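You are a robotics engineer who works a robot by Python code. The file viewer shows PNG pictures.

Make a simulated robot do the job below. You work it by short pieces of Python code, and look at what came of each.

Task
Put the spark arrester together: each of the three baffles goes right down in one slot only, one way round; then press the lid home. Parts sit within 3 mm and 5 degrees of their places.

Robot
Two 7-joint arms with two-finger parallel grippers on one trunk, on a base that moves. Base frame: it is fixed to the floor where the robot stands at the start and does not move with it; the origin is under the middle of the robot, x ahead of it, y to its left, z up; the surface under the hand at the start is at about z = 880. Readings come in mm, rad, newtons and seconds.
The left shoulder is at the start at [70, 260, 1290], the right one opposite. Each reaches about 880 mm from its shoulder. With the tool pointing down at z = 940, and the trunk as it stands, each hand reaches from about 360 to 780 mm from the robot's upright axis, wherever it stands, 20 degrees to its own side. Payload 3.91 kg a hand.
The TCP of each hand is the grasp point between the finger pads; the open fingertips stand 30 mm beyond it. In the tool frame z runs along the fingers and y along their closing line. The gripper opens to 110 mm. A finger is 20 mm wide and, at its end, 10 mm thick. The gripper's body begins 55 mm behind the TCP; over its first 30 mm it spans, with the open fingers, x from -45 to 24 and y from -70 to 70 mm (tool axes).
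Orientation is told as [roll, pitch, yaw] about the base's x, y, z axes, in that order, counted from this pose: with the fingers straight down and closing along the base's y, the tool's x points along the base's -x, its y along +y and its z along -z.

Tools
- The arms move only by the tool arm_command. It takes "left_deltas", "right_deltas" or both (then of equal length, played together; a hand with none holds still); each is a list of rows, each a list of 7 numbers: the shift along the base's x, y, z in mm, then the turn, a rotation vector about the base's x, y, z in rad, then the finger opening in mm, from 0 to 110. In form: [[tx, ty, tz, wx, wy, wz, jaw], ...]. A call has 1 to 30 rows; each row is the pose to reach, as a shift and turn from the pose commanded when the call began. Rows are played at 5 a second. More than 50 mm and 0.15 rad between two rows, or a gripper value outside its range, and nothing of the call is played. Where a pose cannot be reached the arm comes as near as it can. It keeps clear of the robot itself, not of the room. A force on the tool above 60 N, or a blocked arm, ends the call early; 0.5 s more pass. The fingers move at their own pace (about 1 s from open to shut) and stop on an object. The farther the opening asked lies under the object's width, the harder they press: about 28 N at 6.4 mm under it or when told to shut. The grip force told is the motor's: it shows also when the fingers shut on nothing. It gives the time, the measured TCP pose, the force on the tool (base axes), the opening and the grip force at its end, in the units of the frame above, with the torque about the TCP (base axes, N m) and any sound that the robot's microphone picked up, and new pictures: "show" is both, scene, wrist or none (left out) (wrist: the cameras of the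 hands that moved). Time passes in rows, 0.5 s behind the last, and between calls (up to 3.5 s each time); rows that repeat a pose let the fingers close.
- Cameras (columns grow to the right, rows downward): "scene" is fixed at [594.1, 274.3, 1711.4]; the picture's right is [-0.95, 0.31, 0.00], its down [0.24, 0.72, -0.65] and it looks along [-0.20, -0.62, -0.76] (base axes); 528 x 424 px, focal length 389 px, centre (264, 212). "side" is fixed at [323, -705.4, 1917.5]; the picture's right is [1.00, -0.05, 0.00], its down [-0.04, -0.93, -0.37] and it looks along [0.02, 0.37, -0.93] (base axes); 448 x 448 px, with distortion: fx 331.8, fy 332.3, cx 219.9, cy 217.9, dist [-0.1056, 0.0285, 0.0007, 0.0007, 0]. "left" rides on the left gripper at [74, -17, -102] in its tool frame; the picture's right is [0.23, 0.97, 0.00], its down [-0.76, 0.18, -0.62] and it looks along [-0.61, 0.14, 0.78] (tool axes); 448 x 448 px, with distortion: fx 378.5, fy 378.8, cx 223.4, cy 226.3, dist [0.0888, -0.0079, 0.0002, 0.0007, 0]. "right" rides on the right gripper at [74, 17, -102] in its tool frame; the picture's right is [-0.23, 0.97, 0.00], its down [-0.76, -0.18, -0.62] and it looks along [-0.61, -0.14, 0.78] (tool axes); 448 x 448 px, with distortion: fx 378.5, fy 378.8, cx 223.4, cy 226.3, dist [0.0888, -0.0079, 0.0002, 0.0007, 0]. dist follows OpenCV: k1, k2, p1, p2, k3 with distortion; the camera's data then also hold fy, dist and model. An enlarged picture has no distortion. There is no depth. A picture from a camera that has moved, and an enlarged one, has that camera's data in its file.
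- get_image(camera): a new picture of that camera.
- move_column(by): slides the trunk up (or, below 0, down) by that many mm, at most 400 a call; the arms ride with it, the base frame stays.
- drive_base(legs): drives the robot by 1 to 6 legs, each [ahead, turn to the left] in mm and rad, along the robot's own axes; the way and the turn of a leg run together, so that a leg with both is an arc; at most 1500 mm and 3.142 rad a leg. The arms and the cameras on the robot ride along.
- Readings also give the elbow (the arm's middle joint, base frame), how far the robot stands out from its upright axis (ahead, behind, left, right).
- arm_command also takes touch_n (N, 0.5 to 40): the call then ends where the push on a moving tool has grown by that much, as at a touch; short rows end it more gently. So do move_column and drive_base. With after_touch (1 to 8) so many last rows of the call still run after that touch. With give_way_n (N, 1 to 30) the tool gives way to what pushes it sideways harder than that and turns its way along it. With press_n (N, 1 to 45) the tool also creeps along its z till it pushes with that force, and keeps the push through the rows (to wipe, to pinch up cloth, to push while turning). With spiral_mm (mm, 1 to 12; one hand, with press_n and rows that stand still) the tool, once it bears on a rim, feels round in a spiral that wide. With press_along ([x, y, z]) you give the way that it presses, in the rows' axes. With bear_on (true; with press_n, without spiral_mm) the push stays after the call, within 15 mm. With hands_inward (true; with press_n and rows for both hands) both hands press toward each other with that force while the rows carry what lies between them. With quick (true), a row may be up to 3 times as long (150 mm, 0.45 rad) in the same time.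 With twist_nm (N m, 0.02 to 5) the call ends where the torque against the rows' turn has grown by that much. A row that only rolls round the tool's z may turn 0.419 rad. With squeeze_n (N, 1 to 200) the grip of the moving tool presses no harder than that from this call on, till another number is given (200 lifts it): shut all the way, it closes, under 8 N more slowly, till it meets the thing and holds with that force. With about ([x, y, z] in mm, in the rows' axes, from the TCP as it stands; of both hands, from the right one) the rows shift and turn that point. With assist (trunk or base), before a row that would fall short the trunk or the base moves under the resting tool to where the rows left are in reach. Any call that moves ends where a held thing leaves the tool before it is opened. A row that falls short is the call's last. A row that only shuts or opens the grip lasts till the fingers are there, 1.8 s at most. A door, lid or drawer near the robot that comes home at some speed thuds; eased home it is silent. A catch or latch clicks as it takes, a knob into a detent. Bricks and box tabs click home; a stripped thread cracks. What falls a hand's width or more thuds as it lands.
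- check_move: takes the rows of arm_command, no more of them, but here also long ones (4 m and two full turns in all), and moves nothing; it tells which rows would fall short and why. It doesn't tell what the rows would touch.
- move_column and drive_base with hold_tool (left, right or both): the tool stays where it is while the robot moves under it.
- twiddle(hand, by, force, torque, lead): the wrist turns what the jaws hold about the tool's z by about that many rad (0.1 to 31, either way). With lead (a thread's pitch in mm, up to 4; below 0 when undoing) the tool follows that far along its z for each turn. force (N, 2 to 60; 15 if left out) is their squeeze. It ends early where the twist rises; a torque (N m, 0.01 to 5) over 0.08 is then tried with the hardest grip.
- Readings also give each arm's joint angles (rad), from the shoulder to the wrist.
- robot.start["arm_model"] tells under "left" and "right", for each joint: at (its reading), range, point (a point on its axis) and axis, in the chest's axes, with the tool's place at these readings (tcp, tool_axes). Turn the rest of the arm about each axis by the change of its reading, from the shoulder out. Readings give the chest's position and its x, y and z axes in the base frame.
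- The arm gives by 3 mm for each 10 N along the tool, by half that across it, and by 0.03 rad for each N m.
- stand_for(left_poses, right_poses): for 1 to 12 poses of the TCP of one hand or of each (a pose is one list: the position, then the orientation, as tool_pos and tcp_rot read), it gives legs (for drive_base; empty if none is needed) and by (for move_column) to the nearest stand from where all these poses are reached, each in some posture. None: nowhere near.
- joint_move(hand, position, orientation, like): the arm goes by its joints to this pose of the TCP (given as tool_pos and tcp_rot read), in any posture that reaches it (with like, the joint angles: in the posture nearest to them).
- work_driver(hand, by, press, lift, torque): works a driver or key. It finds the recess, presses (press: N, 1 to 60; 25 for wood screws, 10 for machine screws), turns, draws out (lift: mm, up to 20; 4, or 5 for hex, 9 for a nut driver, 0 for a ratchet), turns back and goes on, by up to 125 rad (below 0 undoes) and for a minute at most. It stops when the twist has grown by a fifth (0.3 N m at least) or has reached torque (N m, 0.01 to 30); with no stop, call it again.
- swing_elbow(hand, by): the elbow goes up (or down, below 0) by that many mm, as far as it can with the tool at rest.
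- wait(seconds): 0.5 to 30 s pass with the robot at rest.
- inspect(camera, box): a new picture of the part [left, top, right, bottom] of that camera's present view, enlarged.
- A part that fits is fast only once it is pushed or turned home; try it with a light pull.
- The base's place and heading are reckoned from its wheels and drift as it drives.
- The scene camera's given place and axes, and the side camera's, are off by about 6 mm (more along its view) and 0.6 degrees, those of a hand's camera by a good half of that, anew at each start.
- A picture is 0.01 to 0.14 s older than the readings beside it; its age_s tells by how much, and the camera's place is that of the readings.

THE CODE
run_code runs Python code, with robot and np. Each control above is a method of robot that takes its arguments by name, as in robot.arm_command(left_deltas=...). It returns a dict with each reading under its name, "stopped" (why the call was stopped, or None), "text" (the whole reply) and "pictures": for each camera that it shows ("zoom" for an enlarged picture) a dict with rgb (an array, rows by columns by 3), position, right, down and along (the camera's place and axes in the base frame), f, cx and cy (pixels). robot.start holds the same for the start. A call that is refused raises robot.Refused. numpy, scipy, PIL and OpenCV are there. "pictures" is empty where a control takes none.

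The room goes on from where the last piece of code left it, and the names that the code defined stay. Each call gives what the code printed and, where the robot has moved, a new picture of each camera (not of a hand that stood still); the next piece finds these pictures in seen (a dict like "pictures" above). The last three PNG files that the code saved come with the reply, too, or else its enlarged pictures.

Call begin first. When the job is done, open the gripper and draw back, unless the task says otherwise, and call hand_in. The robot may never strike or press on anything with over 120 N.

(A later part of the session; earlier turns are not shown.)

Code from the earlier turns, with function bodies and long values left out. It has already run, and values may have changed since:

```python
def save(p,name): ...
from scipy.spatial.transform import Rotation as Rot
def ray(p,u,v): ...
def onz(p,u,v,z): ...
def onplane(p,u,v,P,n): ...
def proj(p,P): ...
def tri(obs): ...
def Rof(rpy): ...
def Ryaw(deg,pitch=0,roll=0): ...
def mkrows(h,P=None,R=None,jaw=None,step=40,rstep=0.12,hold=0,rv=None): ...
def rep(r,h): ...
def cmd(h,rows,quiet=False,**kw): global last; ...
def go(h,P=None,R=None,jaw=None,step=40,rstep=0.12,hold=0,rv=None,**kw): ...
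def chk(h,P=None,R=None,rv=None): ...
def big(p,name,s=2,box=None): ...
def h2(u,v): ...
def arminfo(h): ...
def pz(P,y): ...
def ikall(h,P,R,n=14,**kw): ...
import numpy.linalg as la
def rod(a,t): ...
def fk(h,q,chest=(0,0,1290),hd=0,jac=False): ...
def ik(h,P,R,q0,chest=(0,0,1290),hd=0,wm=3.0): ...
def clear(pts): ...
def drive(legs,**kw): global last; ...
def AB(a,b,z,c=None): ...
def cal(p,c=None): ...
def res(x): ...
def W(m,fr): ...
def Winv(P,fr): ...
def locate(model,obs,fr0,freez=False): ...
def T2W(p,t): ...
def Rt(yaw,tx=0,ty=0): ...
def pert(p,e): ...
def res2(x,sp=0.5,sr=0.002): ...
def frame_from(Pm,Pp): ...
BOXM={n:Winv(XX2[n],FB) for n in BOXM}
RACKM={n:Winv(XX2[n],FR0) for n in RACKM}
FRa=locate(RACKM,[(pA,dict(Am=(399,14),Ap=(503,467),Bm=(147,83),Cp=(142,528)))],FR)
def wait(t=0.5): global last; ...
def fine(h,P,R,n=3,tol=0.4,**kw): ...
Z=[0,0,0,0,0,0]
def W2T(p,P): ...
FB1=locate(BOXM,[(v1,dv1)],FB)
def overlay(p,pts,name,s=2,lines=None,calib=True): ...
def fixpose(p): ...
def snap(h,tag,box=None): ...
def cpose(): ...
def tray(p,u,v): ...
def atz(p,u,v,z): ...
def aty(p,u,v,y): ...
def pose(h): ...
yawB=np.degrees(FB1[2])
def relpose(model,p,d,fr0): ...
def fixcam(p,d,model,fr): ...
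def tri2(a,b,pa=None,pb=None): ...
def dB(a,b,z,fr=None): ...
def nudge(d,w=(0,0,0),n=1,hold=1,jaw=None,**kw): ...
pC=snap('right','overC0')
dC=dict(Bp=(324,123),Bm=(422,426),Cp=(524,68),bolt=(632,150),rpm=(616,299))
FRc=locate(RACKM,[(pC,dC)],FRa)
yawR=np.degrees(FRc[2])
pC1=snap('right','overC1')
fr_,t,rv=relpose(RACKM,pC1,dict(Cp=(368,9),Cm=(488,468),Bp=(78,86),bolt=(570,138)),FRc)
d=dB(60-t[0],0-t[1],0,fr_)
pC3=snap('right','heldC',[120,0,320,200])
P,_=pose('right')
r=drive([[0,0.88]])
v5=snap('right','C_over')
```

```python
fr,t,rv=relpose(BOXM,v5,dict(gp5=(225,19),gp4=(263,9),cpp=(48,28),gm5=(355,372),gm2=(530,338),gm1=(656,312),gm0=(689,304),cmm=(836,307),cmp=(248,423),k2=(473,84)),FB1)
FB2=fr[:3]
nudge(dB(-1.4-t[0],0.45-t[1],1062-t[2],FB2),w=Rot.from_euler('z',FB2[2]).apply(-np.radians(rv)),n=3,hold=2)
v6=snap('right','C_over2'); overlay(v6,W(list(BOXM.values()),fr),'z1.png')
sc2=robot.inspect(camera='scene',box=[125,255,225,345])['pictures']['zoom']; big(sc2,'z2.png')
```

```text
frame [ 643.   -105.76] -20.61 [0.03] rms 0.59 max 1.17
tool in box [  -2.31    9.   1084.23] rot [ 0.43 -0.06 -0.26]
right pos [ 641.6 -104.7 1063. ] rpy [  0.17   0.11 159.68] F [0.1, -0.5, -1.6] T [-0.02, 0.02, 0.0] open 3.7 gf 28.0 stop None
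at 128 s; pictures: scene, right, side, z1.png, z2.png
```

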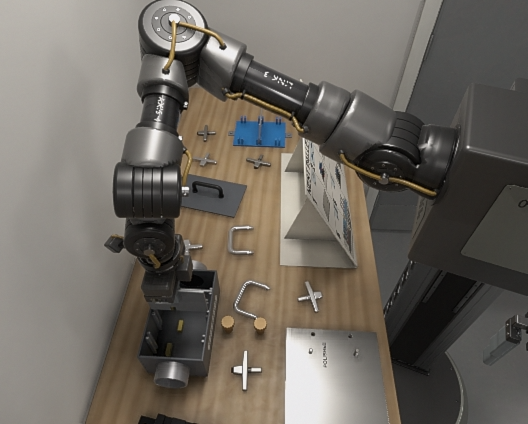

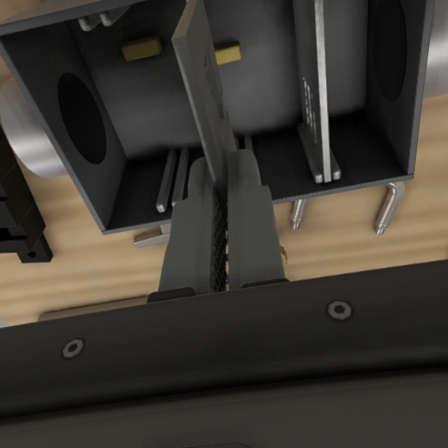

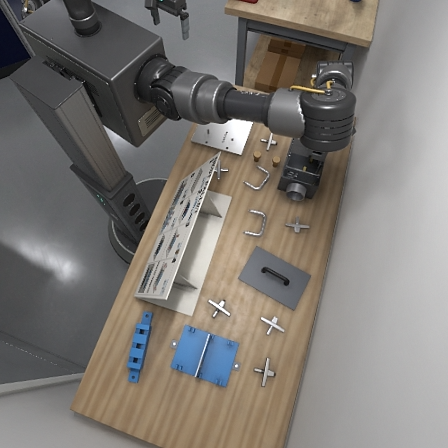

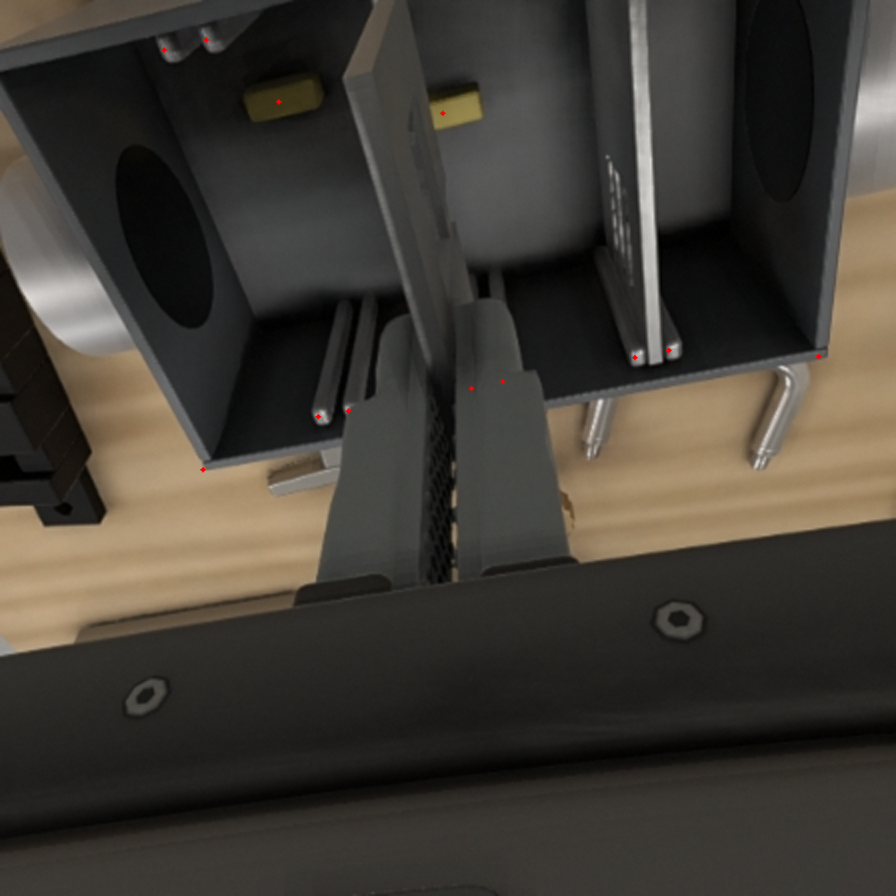

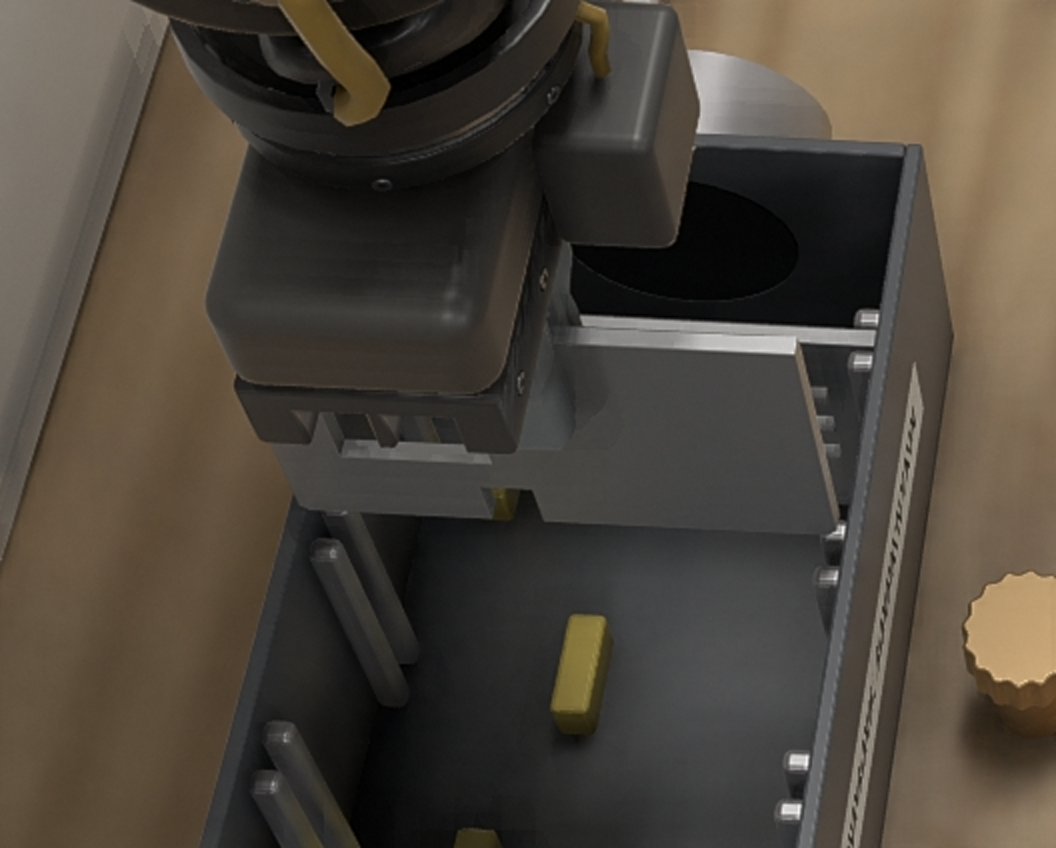

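```python
fr,t,rv=relpose(BOXM,v6,dict(gp5=(169,50),gp4=(211,39),gm5=(322,415),gm4=(351,409),gm1=(638,356),gm0=(673,349),cmm=(826,355),cmp=(204,468),k3=(284,102)),FB2)
nudge(dB(-1.3-t[0],0.45-t[1],-2,FB2),w=[0,0,-np.radians(rv[2])])
r=nudge([0,0,-26],n=13,hold=0,touch_n=4)
sc2=robot.inspect(camera='scene',box=[125,255,225,345])['pictures']['zoom']; big(sc2,'z2.png')
```

```text
frame [ 642.49 -106.97] -20.57 [0.1] rms 0.58 max 1.3
tool in box [  -0.94    0.88 1062.95] rot [-0.21 -0.07  0.27]
right pos [ 641.7 -105.5 1060.5] rpy [  0.29   0.11 159.22] F [0.1, 0.2, -1.4] T [0.03, 0.0, 0.03] open 3.7 gf 27.8 stop None
right pos [ 643.2 -106.  1034. ] rpy [  0.06  -0.11 159.28] F [-0.6, -0.3, -1.5] T [-0.06, 0.04, 0.02] open 3.7 gf 28.4 stop None
at 132 s; pictures: scene, right, side, z2.png
```

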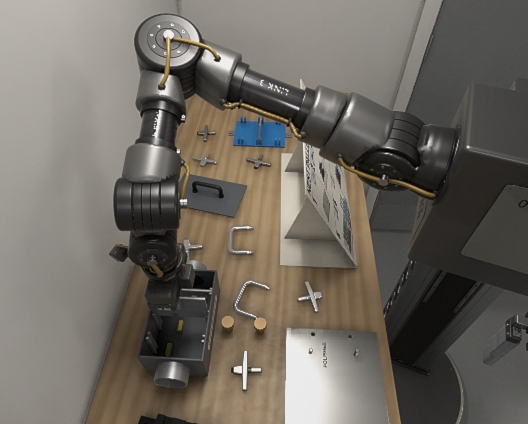

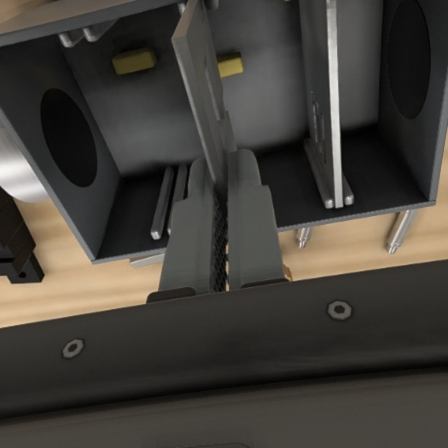

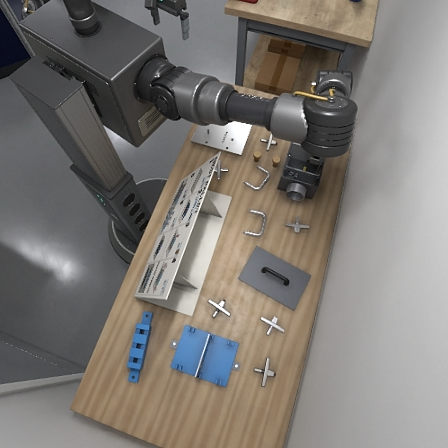

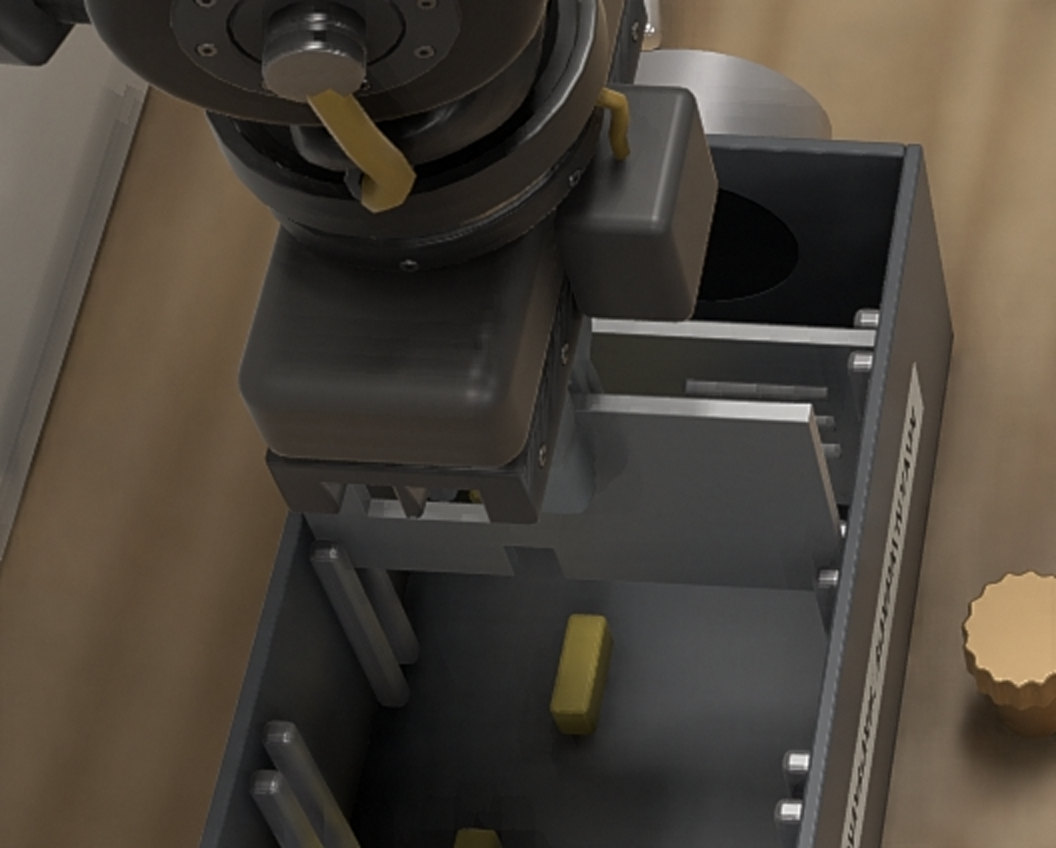

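```python
r=nudge([0,0,-45],n=15,hold=0,touch_n=6)
if r['stopped'] is None:
    r=nudge([0,0,-27],n=20,hold=0,touch_n=6)
r=wait(1); rep(r,'right')
sc2=robot.inspect(camera='scene',box=[125,255,225,345])['pictures']['zoom']; big(sc2,'z2.png')
```

```text
right pos [ 643.1 -106.2  989.1] rpy [ -0.06  -0.11 159.28] F [-1.7, -1.6, -0.8] T [-0.04, 0.03, 0.03] open 3.7 gf 27.7 stop None
right pos [ 642.8 -105.2  971. ] rpy [ -0.06   0.   159.28] F [0.3, -2.7, -1.1] T [-0.08, -0.03, 0.04] open 3.7 gf 27.9 stop stopped in row 16 (right hand): the force on the tool changed by as much as was asked; the commanded pose now lies on the row's line, as far along as the tool got
right pos [ 642.8 -105.2  971. ] rpy [ -0.06   0.   159.28] F [0.9, -3.3, 0.1] T [-0.05, -0.04, 0.01] open 3.7 gf 27.6 stop None
at 140 s; pictures: scene, right, side, z2.png
```

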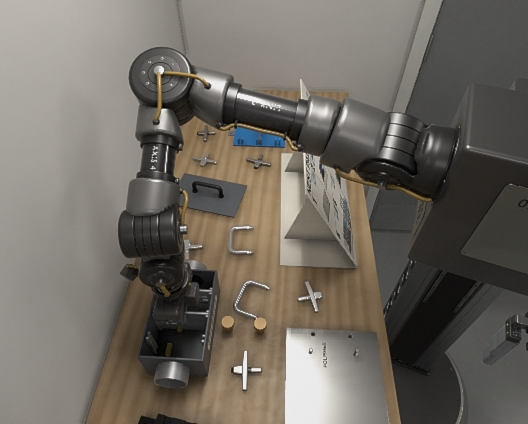

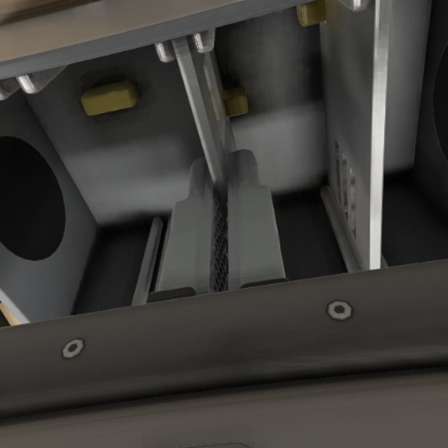

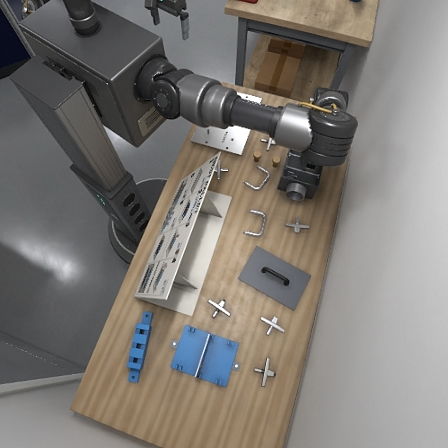

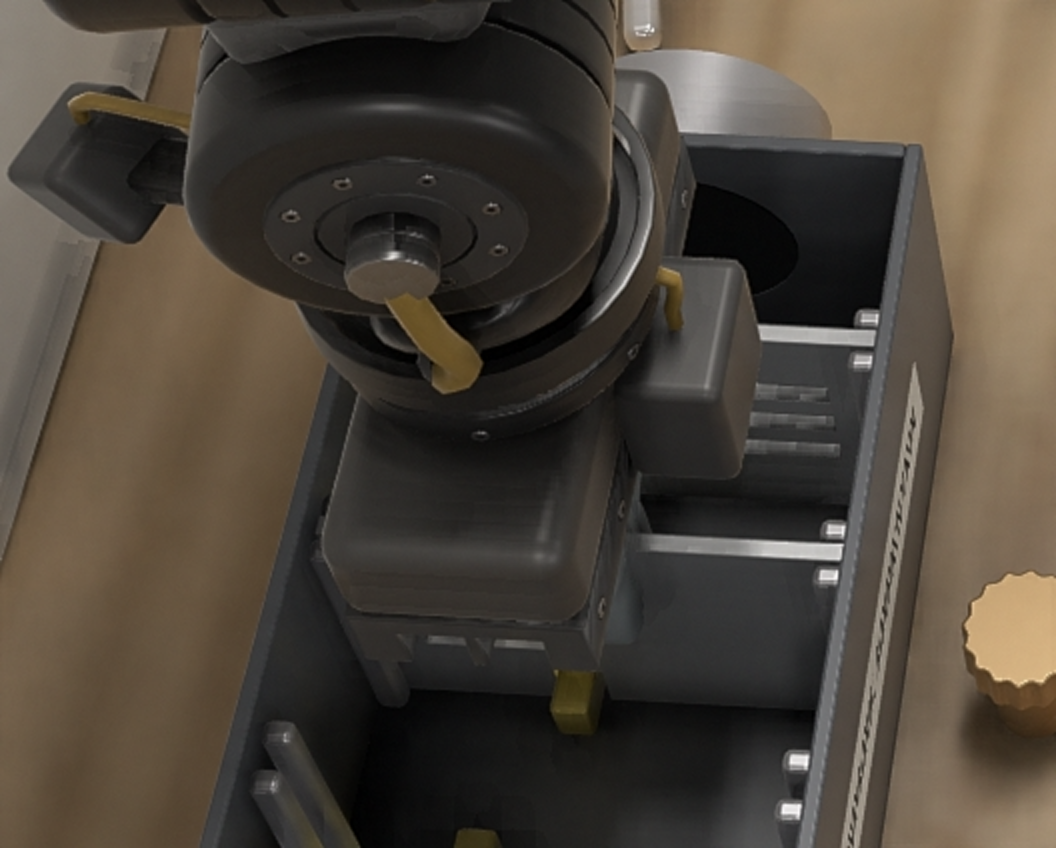

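```python
cmd('right',[Z+[22]]*3)
r=nudge([0,0,70],n=7,hold=0,touch_n=6)
go('right',W([0,0,1150],FB2),Rt(yawB+180),quiet=True)
go('right',[650,-70,1200],Rt(200),jaw=30); arminfo('right')
r=drive([[0,-0.885]])
sc2=robot.inspect(camera='scene',box=[125,255,235,375])['pictures']['zoom']; big(sc2,'z1.png')
go('right',[370,-690,1160],Rt(200),quiet=True); arminfo('right')
go('right',W([35,15,1110],FRc),Rt(yawR+270),quiet=True)
go('right',W([3,8,1060],FRc),Rt(yawR+270),step=20,hold=2); arminfo('right')
pB=snap('right','overB0'); overlay(pB,W(list(RACKM.values()),FRc),'z2.png')
```

```text
right pos [ 643.3 -104.   969.3] rpy [ -0.06   0.   159.28] F [-0.2, -0.1, -0.2] T [-0.02, -0.01, 0.03] open 21.3 gf 0.1 stop None
right pos [ 641.8 -103.5 1042.4] rpy [ -0.06   0.   159.28] F [1.0, 0.2, 0.0] T [0.02, -0.01, 0.02] open 21.3 gf 0.1 stop None
right pos [ 648.5  -69.4 1200.5] rpy [   0.17   -0.11 -159.86] F [-0.2, -0.2, -0.5] T [-0.02, -0.05, -0.01] open 30.5 gf 0.0 stop None
  joints [-0.061, 2.231, -0.038, 2.004, -1.168, 0.543, -0.482] elbow [508.5, -263.4, 1518.4] chest [1.1, -0.0, 1291.0]
base [3.9, 2.5, 0.0] None
right pos [ 352.9 -547.3 1200.4] rpy [  0.23   0.   148.97] F [0.2, 0.7, 0.1] T [0.0, -0.02, 0.0] open 30.5 gf 0.1 stop None
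  joints [-0.283, 2.227, -0.291, 1.513, -0.958, 0.663, -1.766] elbow [161.3, -564.3, 1498.1] chest [0.3, 0.5, 1290.0]
right pos [ 287.9 -704.9 1060.4] rpy [   0.06    0.06 -111.38] F [0.1, -1.0, 0.9] T [0.04, 0.01, 0.01] open 30.5 gf 0.0 stop None
  joints [-0.155, 2.136, -0.679, 1.7, -0.663, 0.457, -2.583] elbow [121.9, -588.7, 1472.1] chest [0.3, 0.2, 1290.0]
at 156 s; pictures: scene, right, left, side, z1.png, z2.png
```

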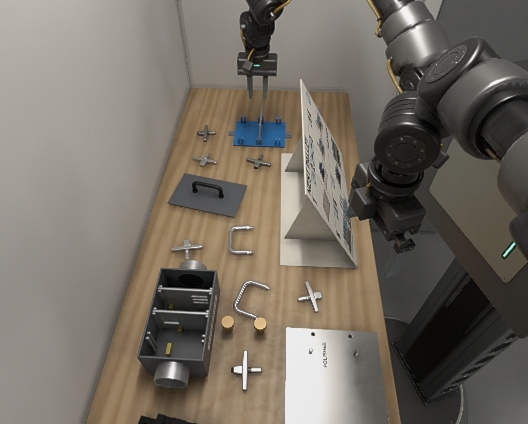

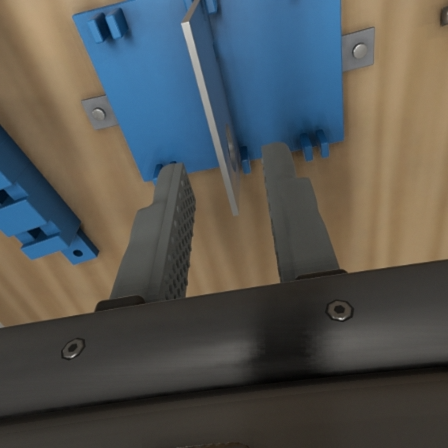

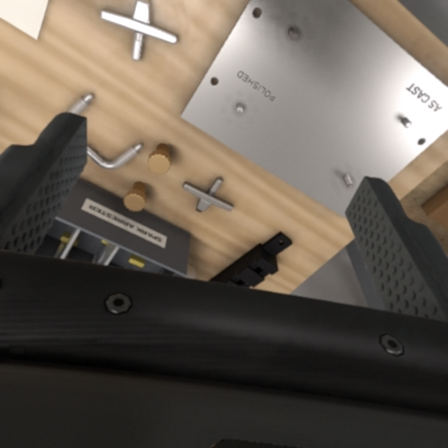

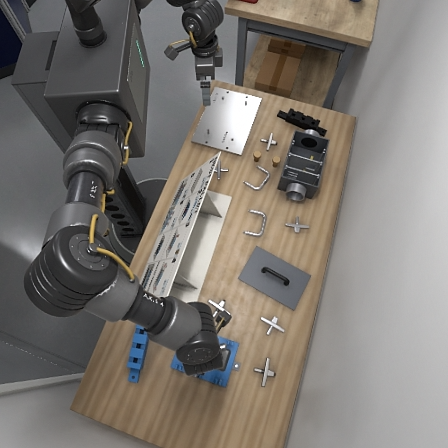

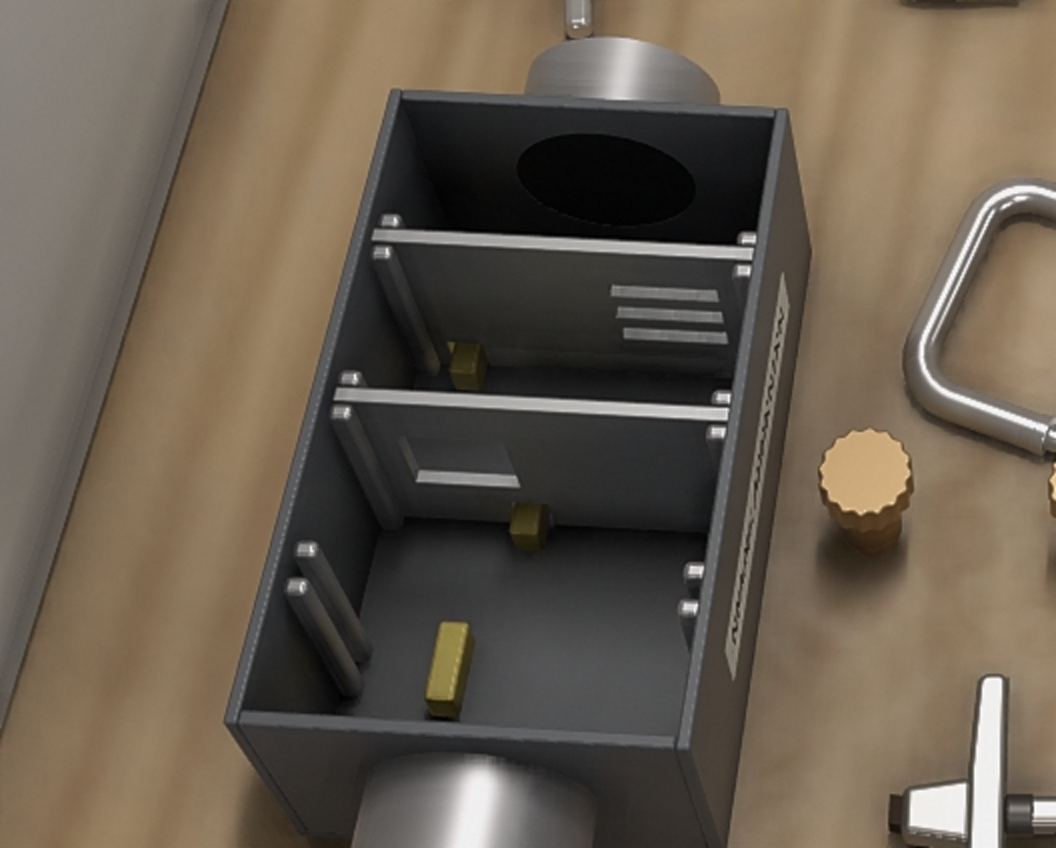

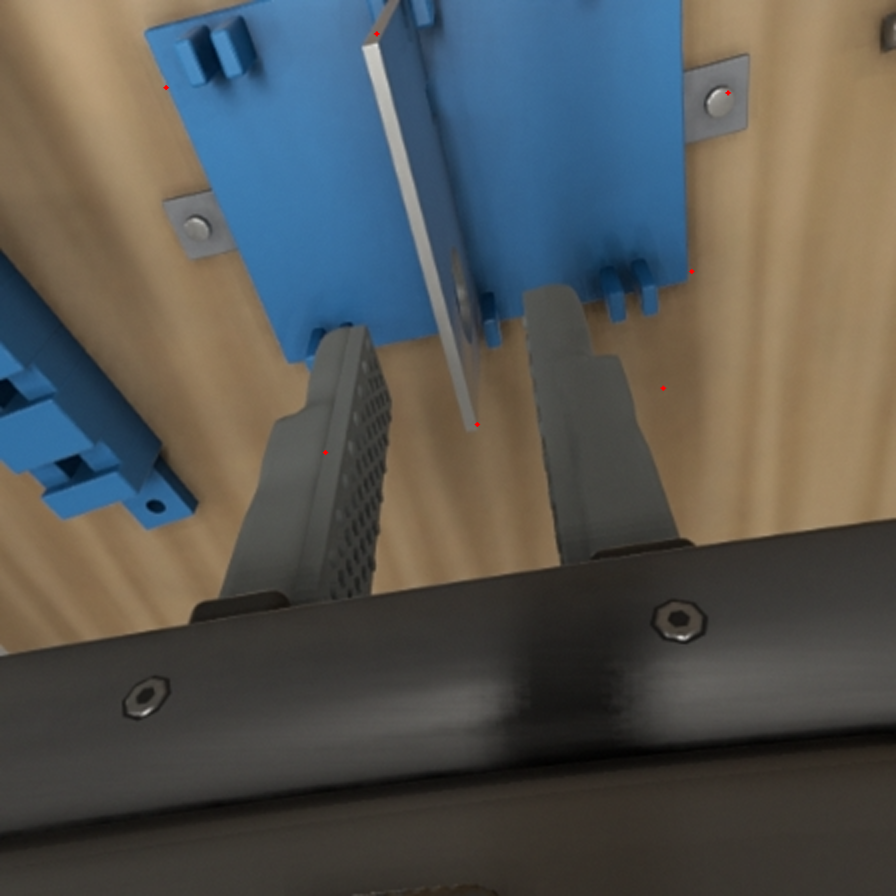

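```python
fr_,t,rv=relpose(RACKM,pB,dict(Bp=(371,45),Bm=(472,430),bolt=(720,101),rpm=(688,279)),FRc)
nudge(dB(0.5-t[0],0-t[1],1015-t[2],fr_),w=[0,0,np.radians(90-rv[2])],n=3,hold=1)
r=nudge([0,0,-46],n=10,hold=0,touch_n=6); arminfo('right')
assert r['stopped'] is None
cmd('right',[Z+[14]]*2)
r=cmd('right',[Z+[0]]*4)
pB2=snap('right','gripB')
r=cmd('right',[[0,0,z,0,0,0,0] for z in (3,6,10,15,20,26,32,40,50)],touch_n=12)
pB3=snap('right','heldB',[120,0,320,200])
overlay(pB3,None,'z1.png',lines=[T2W(pB3,[[10,2.3,1],[57,2.3,1],[57,-1.5,1],[10,-1.5,1]]),T2W(pB3,[[57,2.3,1],[57,2.3,79],[-15,2.3,79]])])
```

```text
frame [ 278.36 -712.99] -21.25 [0.37] rms 0.53 max 0.92
tool in box [   6.43   10.66 1059.94] rot [-0.03 -0.11 90.04]
right pos [ 277.  -714.2 1015.8] rpy [  -0.06    0.06 -111.27] F [-0.2, 0.0, 0.3] T [0.0, 0.04, 0.0] open 30.5 gf 0.0 stop None
right pos [ 279.1 -713.4  969.9] rpy [   0.06    0.06 -111.38] F [-0.6, 0.6, 0.4] T [0.0, -0.01, 0.03] open 30.5 gf 0.1 stop None
  joints [-0.279, 1.95, -0.625, 1.62, -0.637, 0.323, -2.634] elbow [125.6, -618.7, 1401.8] chest [0.5, 0.1, 1289.5]
right pos [ 279.  -713.4  969.8] rpy [  -0.06    0.06 -111.38] F [-0.2, -0.1, -0.6] T [0.0, -0.02, 0.0] open 13.5 gf 0.1 stop None
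right pos [ 277.5 -712.7  971. ] rpy [  -0.06    0.06 -111.27] F [-0.2, -0.5, 1.8] T [-0.03, 0.01, 0.01] open 3.3 gf 27.7 stop None
right pos [ 277.9 -712.6 1020.3] rpy [   0.06    0.06 -111.38] F [1.0, -0.1, -1.2] T [-0.01, 0.02, 0.02] open 3.3 gf 28.0 stop None
at 164 s; pictures: scene, right, side, z1.png
```

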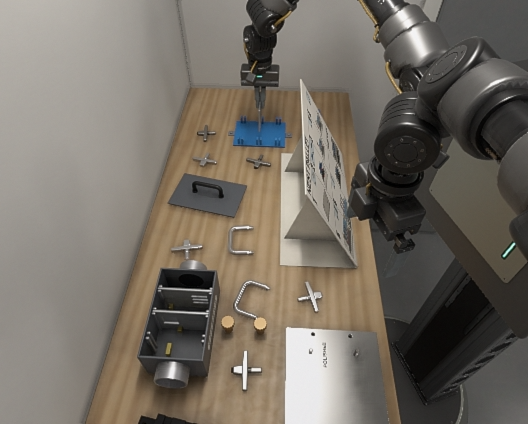

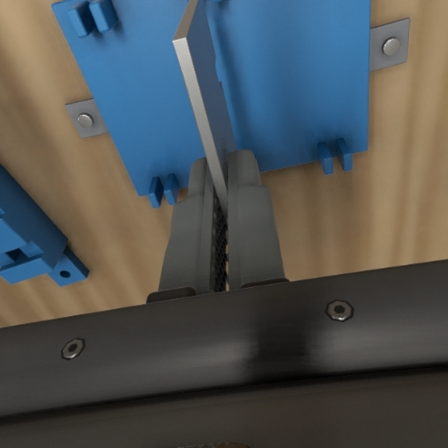

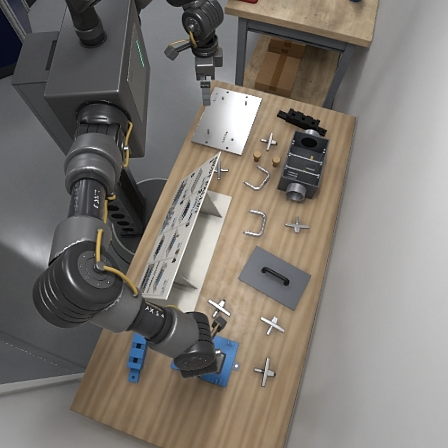

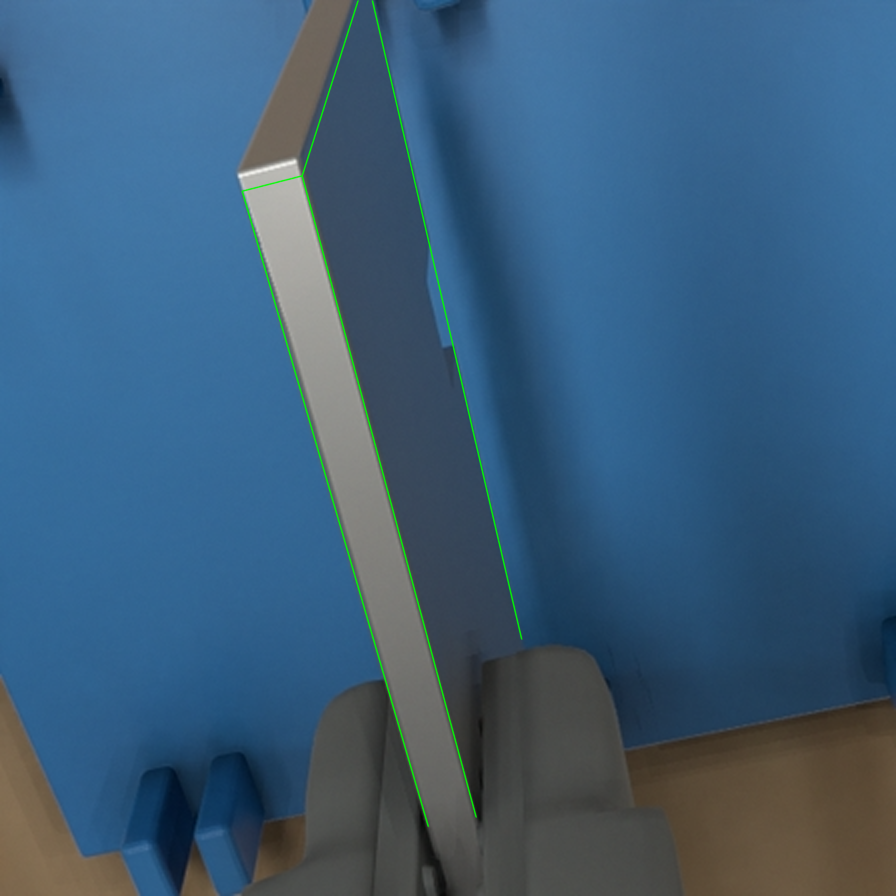

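```python
print(atz(pB3,238,175,1),atz(pB3,297,161,1),atz(pB3,430,246,79),atz(pB3,453,345,79))
P,_=pose('right')
go('right',[P[0],P[1],1080],quiet=True)
go('right',W([70,0,1120],FRc),Rt(245),quiet=True)
go('right',[380,-680,1160],Rt(185),quiet=True)
go('right',[370,-545,1200],Rt(108)); arminfo('right')
r=drive([[0,0.88]])
go('right',W([0,50,1130],FB2),Rt(yawB+180),quiet=True)
go('right',W([0,50,1085],FB2),Rt(yawB+180),step=20,hold=2); arminfo('right')
v7=snap('right','B_over'); overlay(v7,W(list(BOXM.values()),FB2),'z1.png')
```

```text
[57.89 -1.45  1.  ] [57.83  2.25  1.  ] [31.53  2.36 79.  ] [21.03  2.35 79.  ]
right pos [ 370.3 -545.1 1199.3] rpy [  0.06  -0.17 108.17] F [0.5, -0.4, -0.9] T [0.01, -0.01, 0.0] open 3.3 gf 27.8 stop None
  joints [-0.126, 2.224, 0.03, 1.958, -1.185, 0.548, 0.227] elbow [125.5, -560.4, 1514.5] chest [1.0, -0.3, 1289.1]
base [-1.0, -1.0, 0.89] None
right pos [ 656.9  -55.5 1199.2] rpy [ -0.06  -0.11 159.4 ] F [0.6, -1.3, -1.0] T [0.01, -0.01, -0.01] open 3.3 gf 28.2 stop None
right pos [ 661.9  -57.4 1086.9] rpy [  0.06   0.34 159.22] F [0.1, 0.8, -0.9] T [-0.04, -0.03, 0.02] open 3.3 gf 28.6 stop None
  joints [-0.328, 2.075, 0.014, 2.005, -1.056, 0.283, 0.278] elbow [558.9, -250.5, 1453.0] chest [1.5, 0.2, 1289.6]
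at 178 s; pictures: scene, right, left, side, z1.png
```

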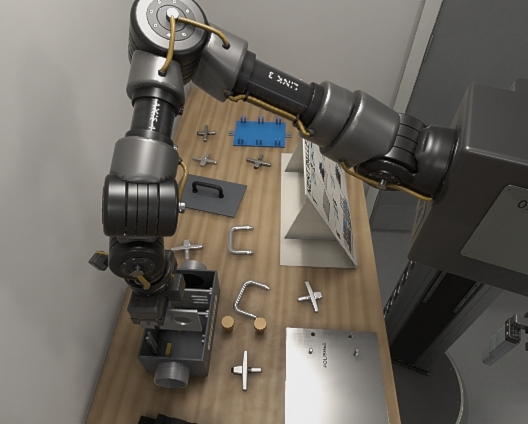

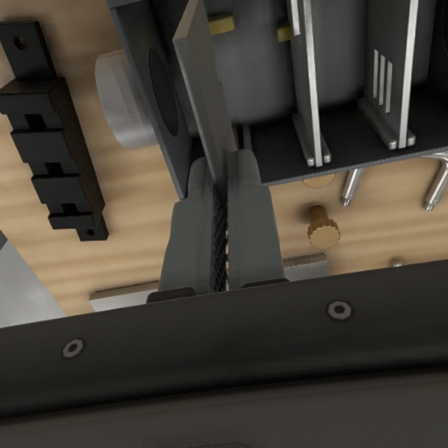

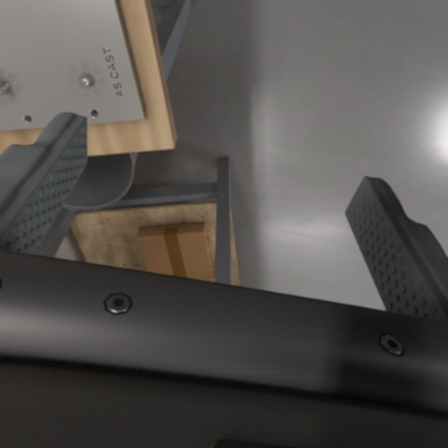

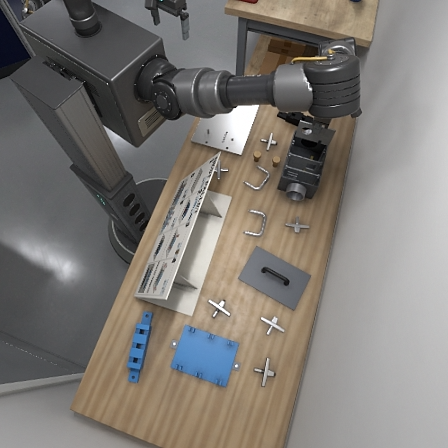

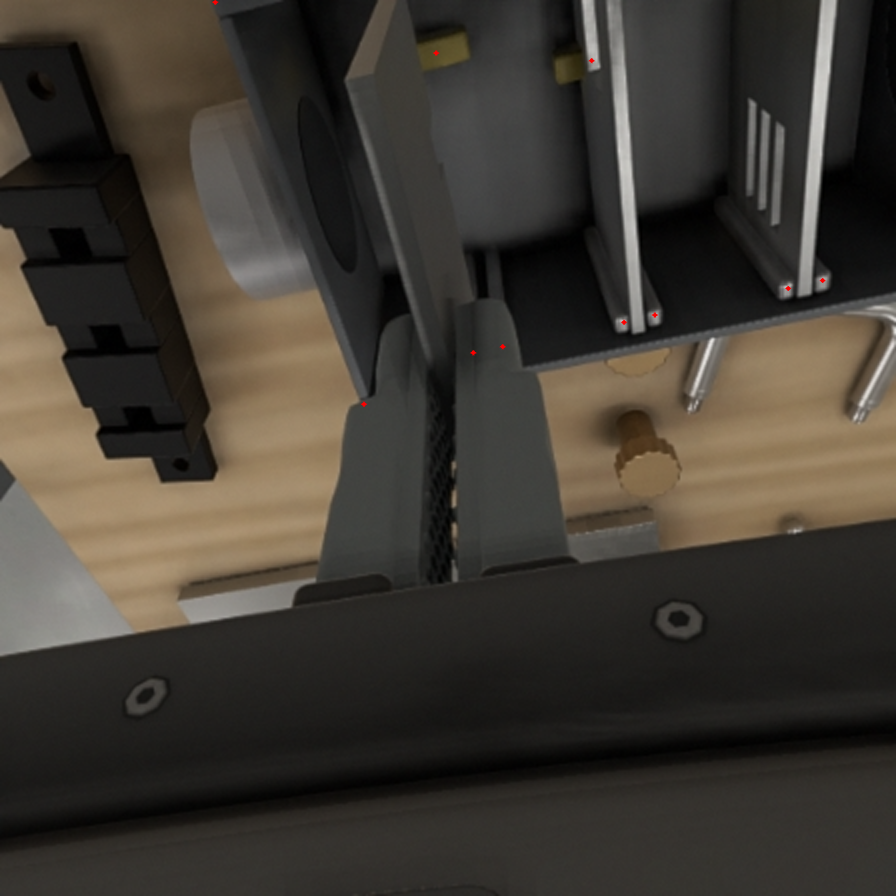

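```python
fr,t,rv=relpose(BOXM,v7,dict(gm3=(622,323),gm2=(655,317),gm1=(787,290),gm0=(823,283),cpp=(213,1),cmp=(363,403)),FB2)
FB3=fr[:3]
nudge(dB(-1.0-t[0],51.9-t[1],1062-t[2],FB3),w=Rot.from_euler('z',FB3[2]).apply(-np.radians(rv)),n=3,hold=2)
v8=snap('right','B_over2'); overlay(v8,W(list(BOXM.values()),fr),'z1.png')
sc2=robot.inspect(camera='scene',box=[120,280,220,370])['pictures']['zoom']; big(sc2,'z2.png')
```

```text
frame [ 643.   -105.63] -20.82 [0.93] rms 0.44 max 0.83
tool in box [   0.15   51.35 1086.95] rot [-0.12 -0.38  0.08]
right pos [ 660.2  -57.4 1062.6] rpy [ -0.34  -0.17 159.34] F [-0.1, 0.1, -1.4] T [0.03, 0.02, -0.01] open 3.3 gf 28.0 stop None
at 179 s; pictures: scene, right, side, z1.png, z2.png
```

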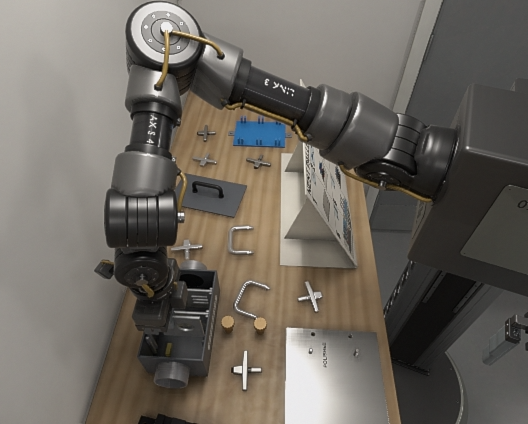

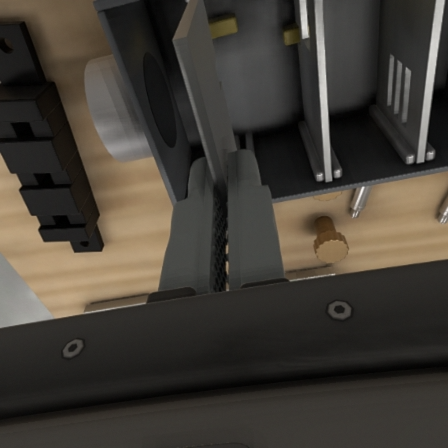

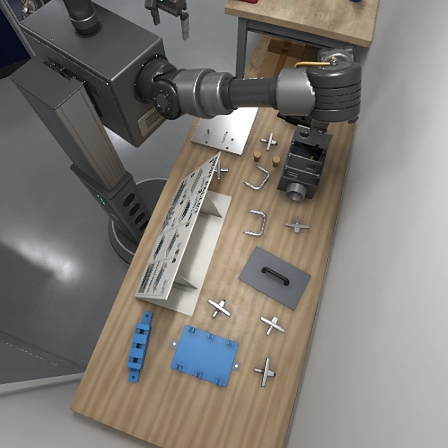

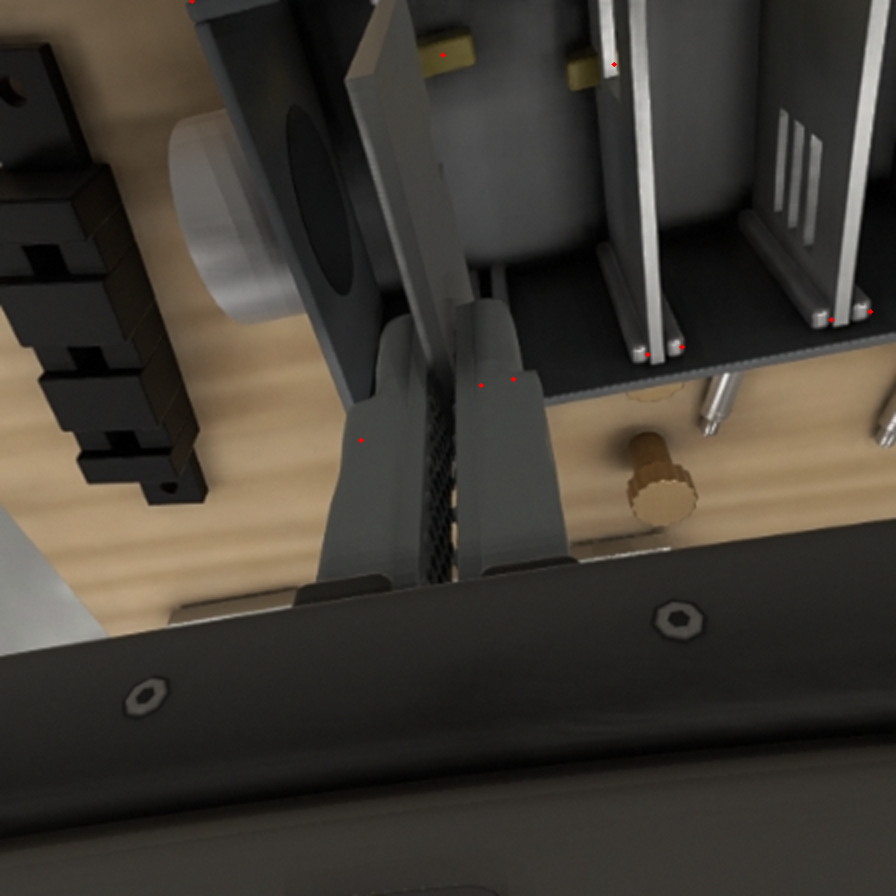

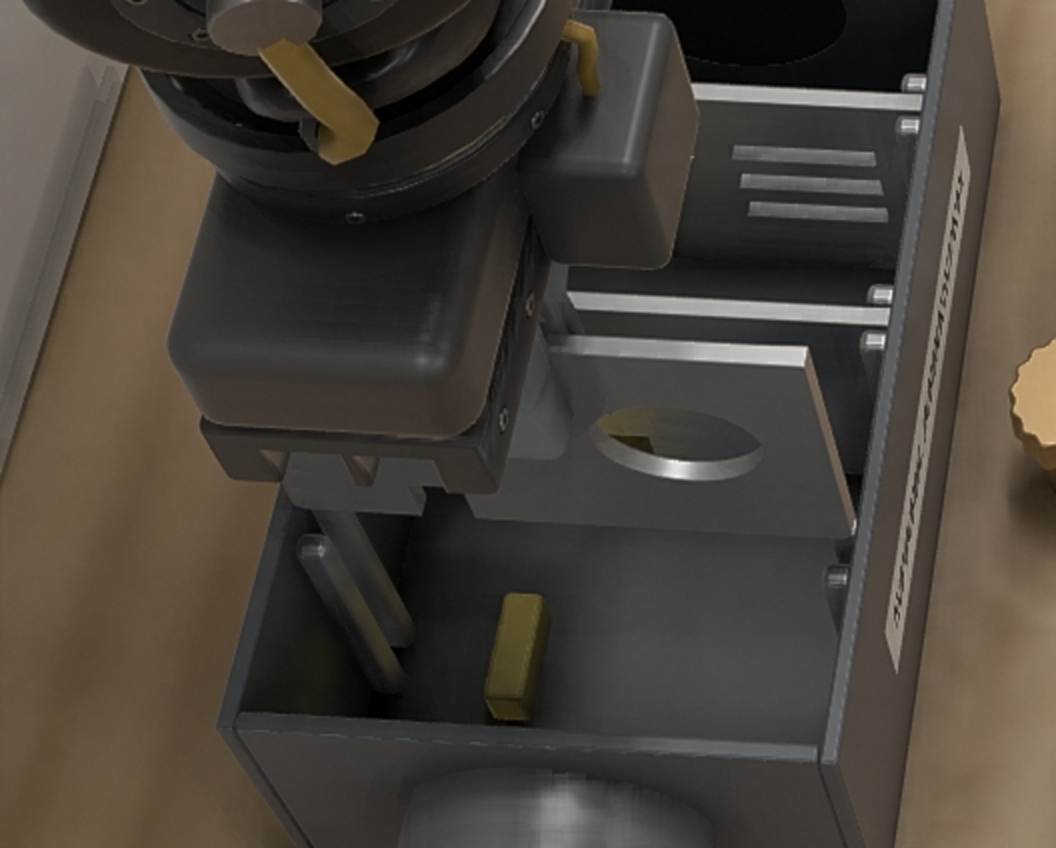

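```python
fr,t,rv=relpose(BOXM,v8,dict(gm3=(640,353),gm2=(675,347),gm1=(821,319),gm0=(861,310),cpp=(185,1)),FB3)
corr=dB(-1.0-t[0],51.9-t[1],-2,FB3); print(corr)
assert la.norm(corr[:2])<2.5
nudge(corr,w=[0,0,-0.5*np.radians(rv[2])])
r=nudge([0,0,-26],n=13,hold=0,touch_n=4)
sc2=robot.inspect(camera='scene',box=[120,280,220,370])['pictures']['zoom']; big(sc2,'z2.png')
```

```text
frame [ 643.67 -103.86] -20.87 [-0.3] rms 0.36 max 0.65
tool in box [  -2.06   51.7  1061.91] rot [0.38 0.23 0.19]
[ 1.06 -0.2  -2.  ]
right pos [ 661.9  -56.4 1060.2] rpy [ -0.34  -0.17 159.34] F [0.9, 0.0, -0.9] T [0.01, -0.01, 0.01] open 3.3 gf 28.3 stop None
right pos [ 662.2  -58.1 1034.7] rpy [ -0.4   -0.06 159.22] F [0.3, 0.7, -0.7] T [0.01, 0.02, -0.01] open 3.3 gf 27.8 stop None
at 183 s; pictures: scene, right, side, z2.png
```

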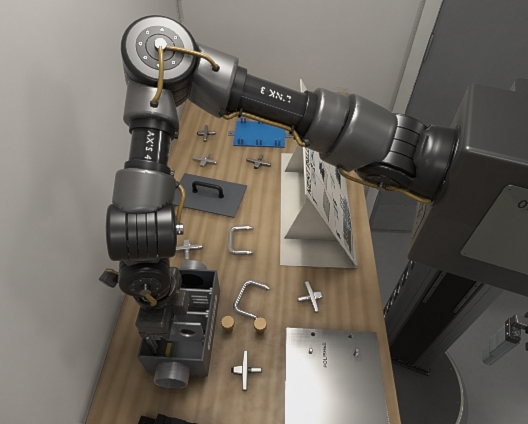

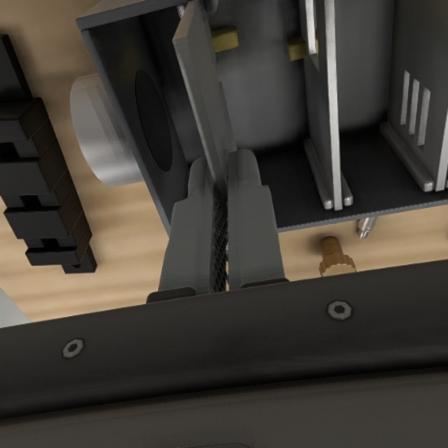

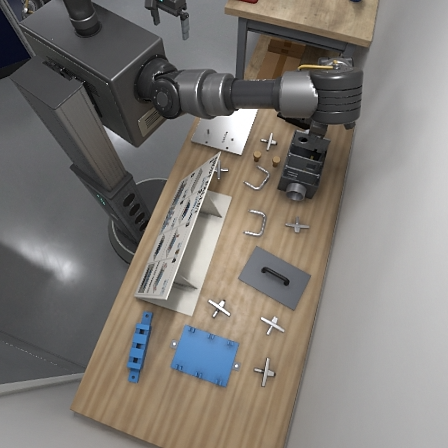

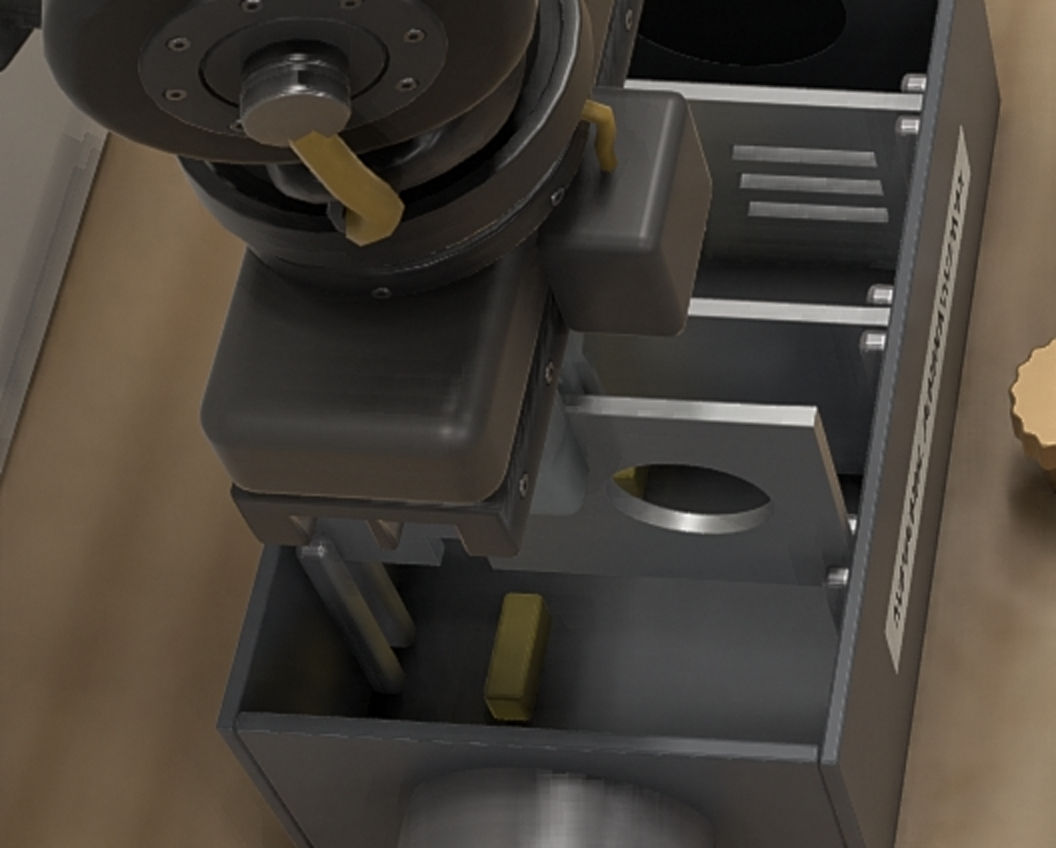

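```python
r=nudge([0,0,-45],n=15,hold=0,touch_n=6)
if r['stopped'] is None:
    r=nudge([0,0,-27],n=20,hold=0,touch_n=6)
r=wait(1); rep(r,'right')
sc2=robot.inspect(camera='scene',box=[120,280,220,370])['pictures']['zoom']; big(sc2,'z2.png')
```

```text
right pos [661.7 -56.7 989.1] rpy [ -0.34  -0.17 159.22] F [0.0, -0.5, -1.1] T [0.0, 0.01, 0.0] open 3.3 gf 28.0 stop None
right pos [662.1 -58.1 971.4] rpy [ -0.34   0.   159.28] F [0.6, 0.0, -0.6] T [-0.03, -0.07, 0.01] open 3.3 gf 27.7 stop stopped in row 17 (right hand): the force on the tool changed by as much as was asked; the commanded pose now lies on the row's line, as far along as the tool got
right pos [662.  -58.1 971.3] rpy [ -0.34   0.   159.28] F [0.2, -0.2, -0.1] T [-0.04, -0.07, 0.02] open 3.3 gf 28.3 stop None
at 191 s; pictures: scene, right, side, z2.png
```

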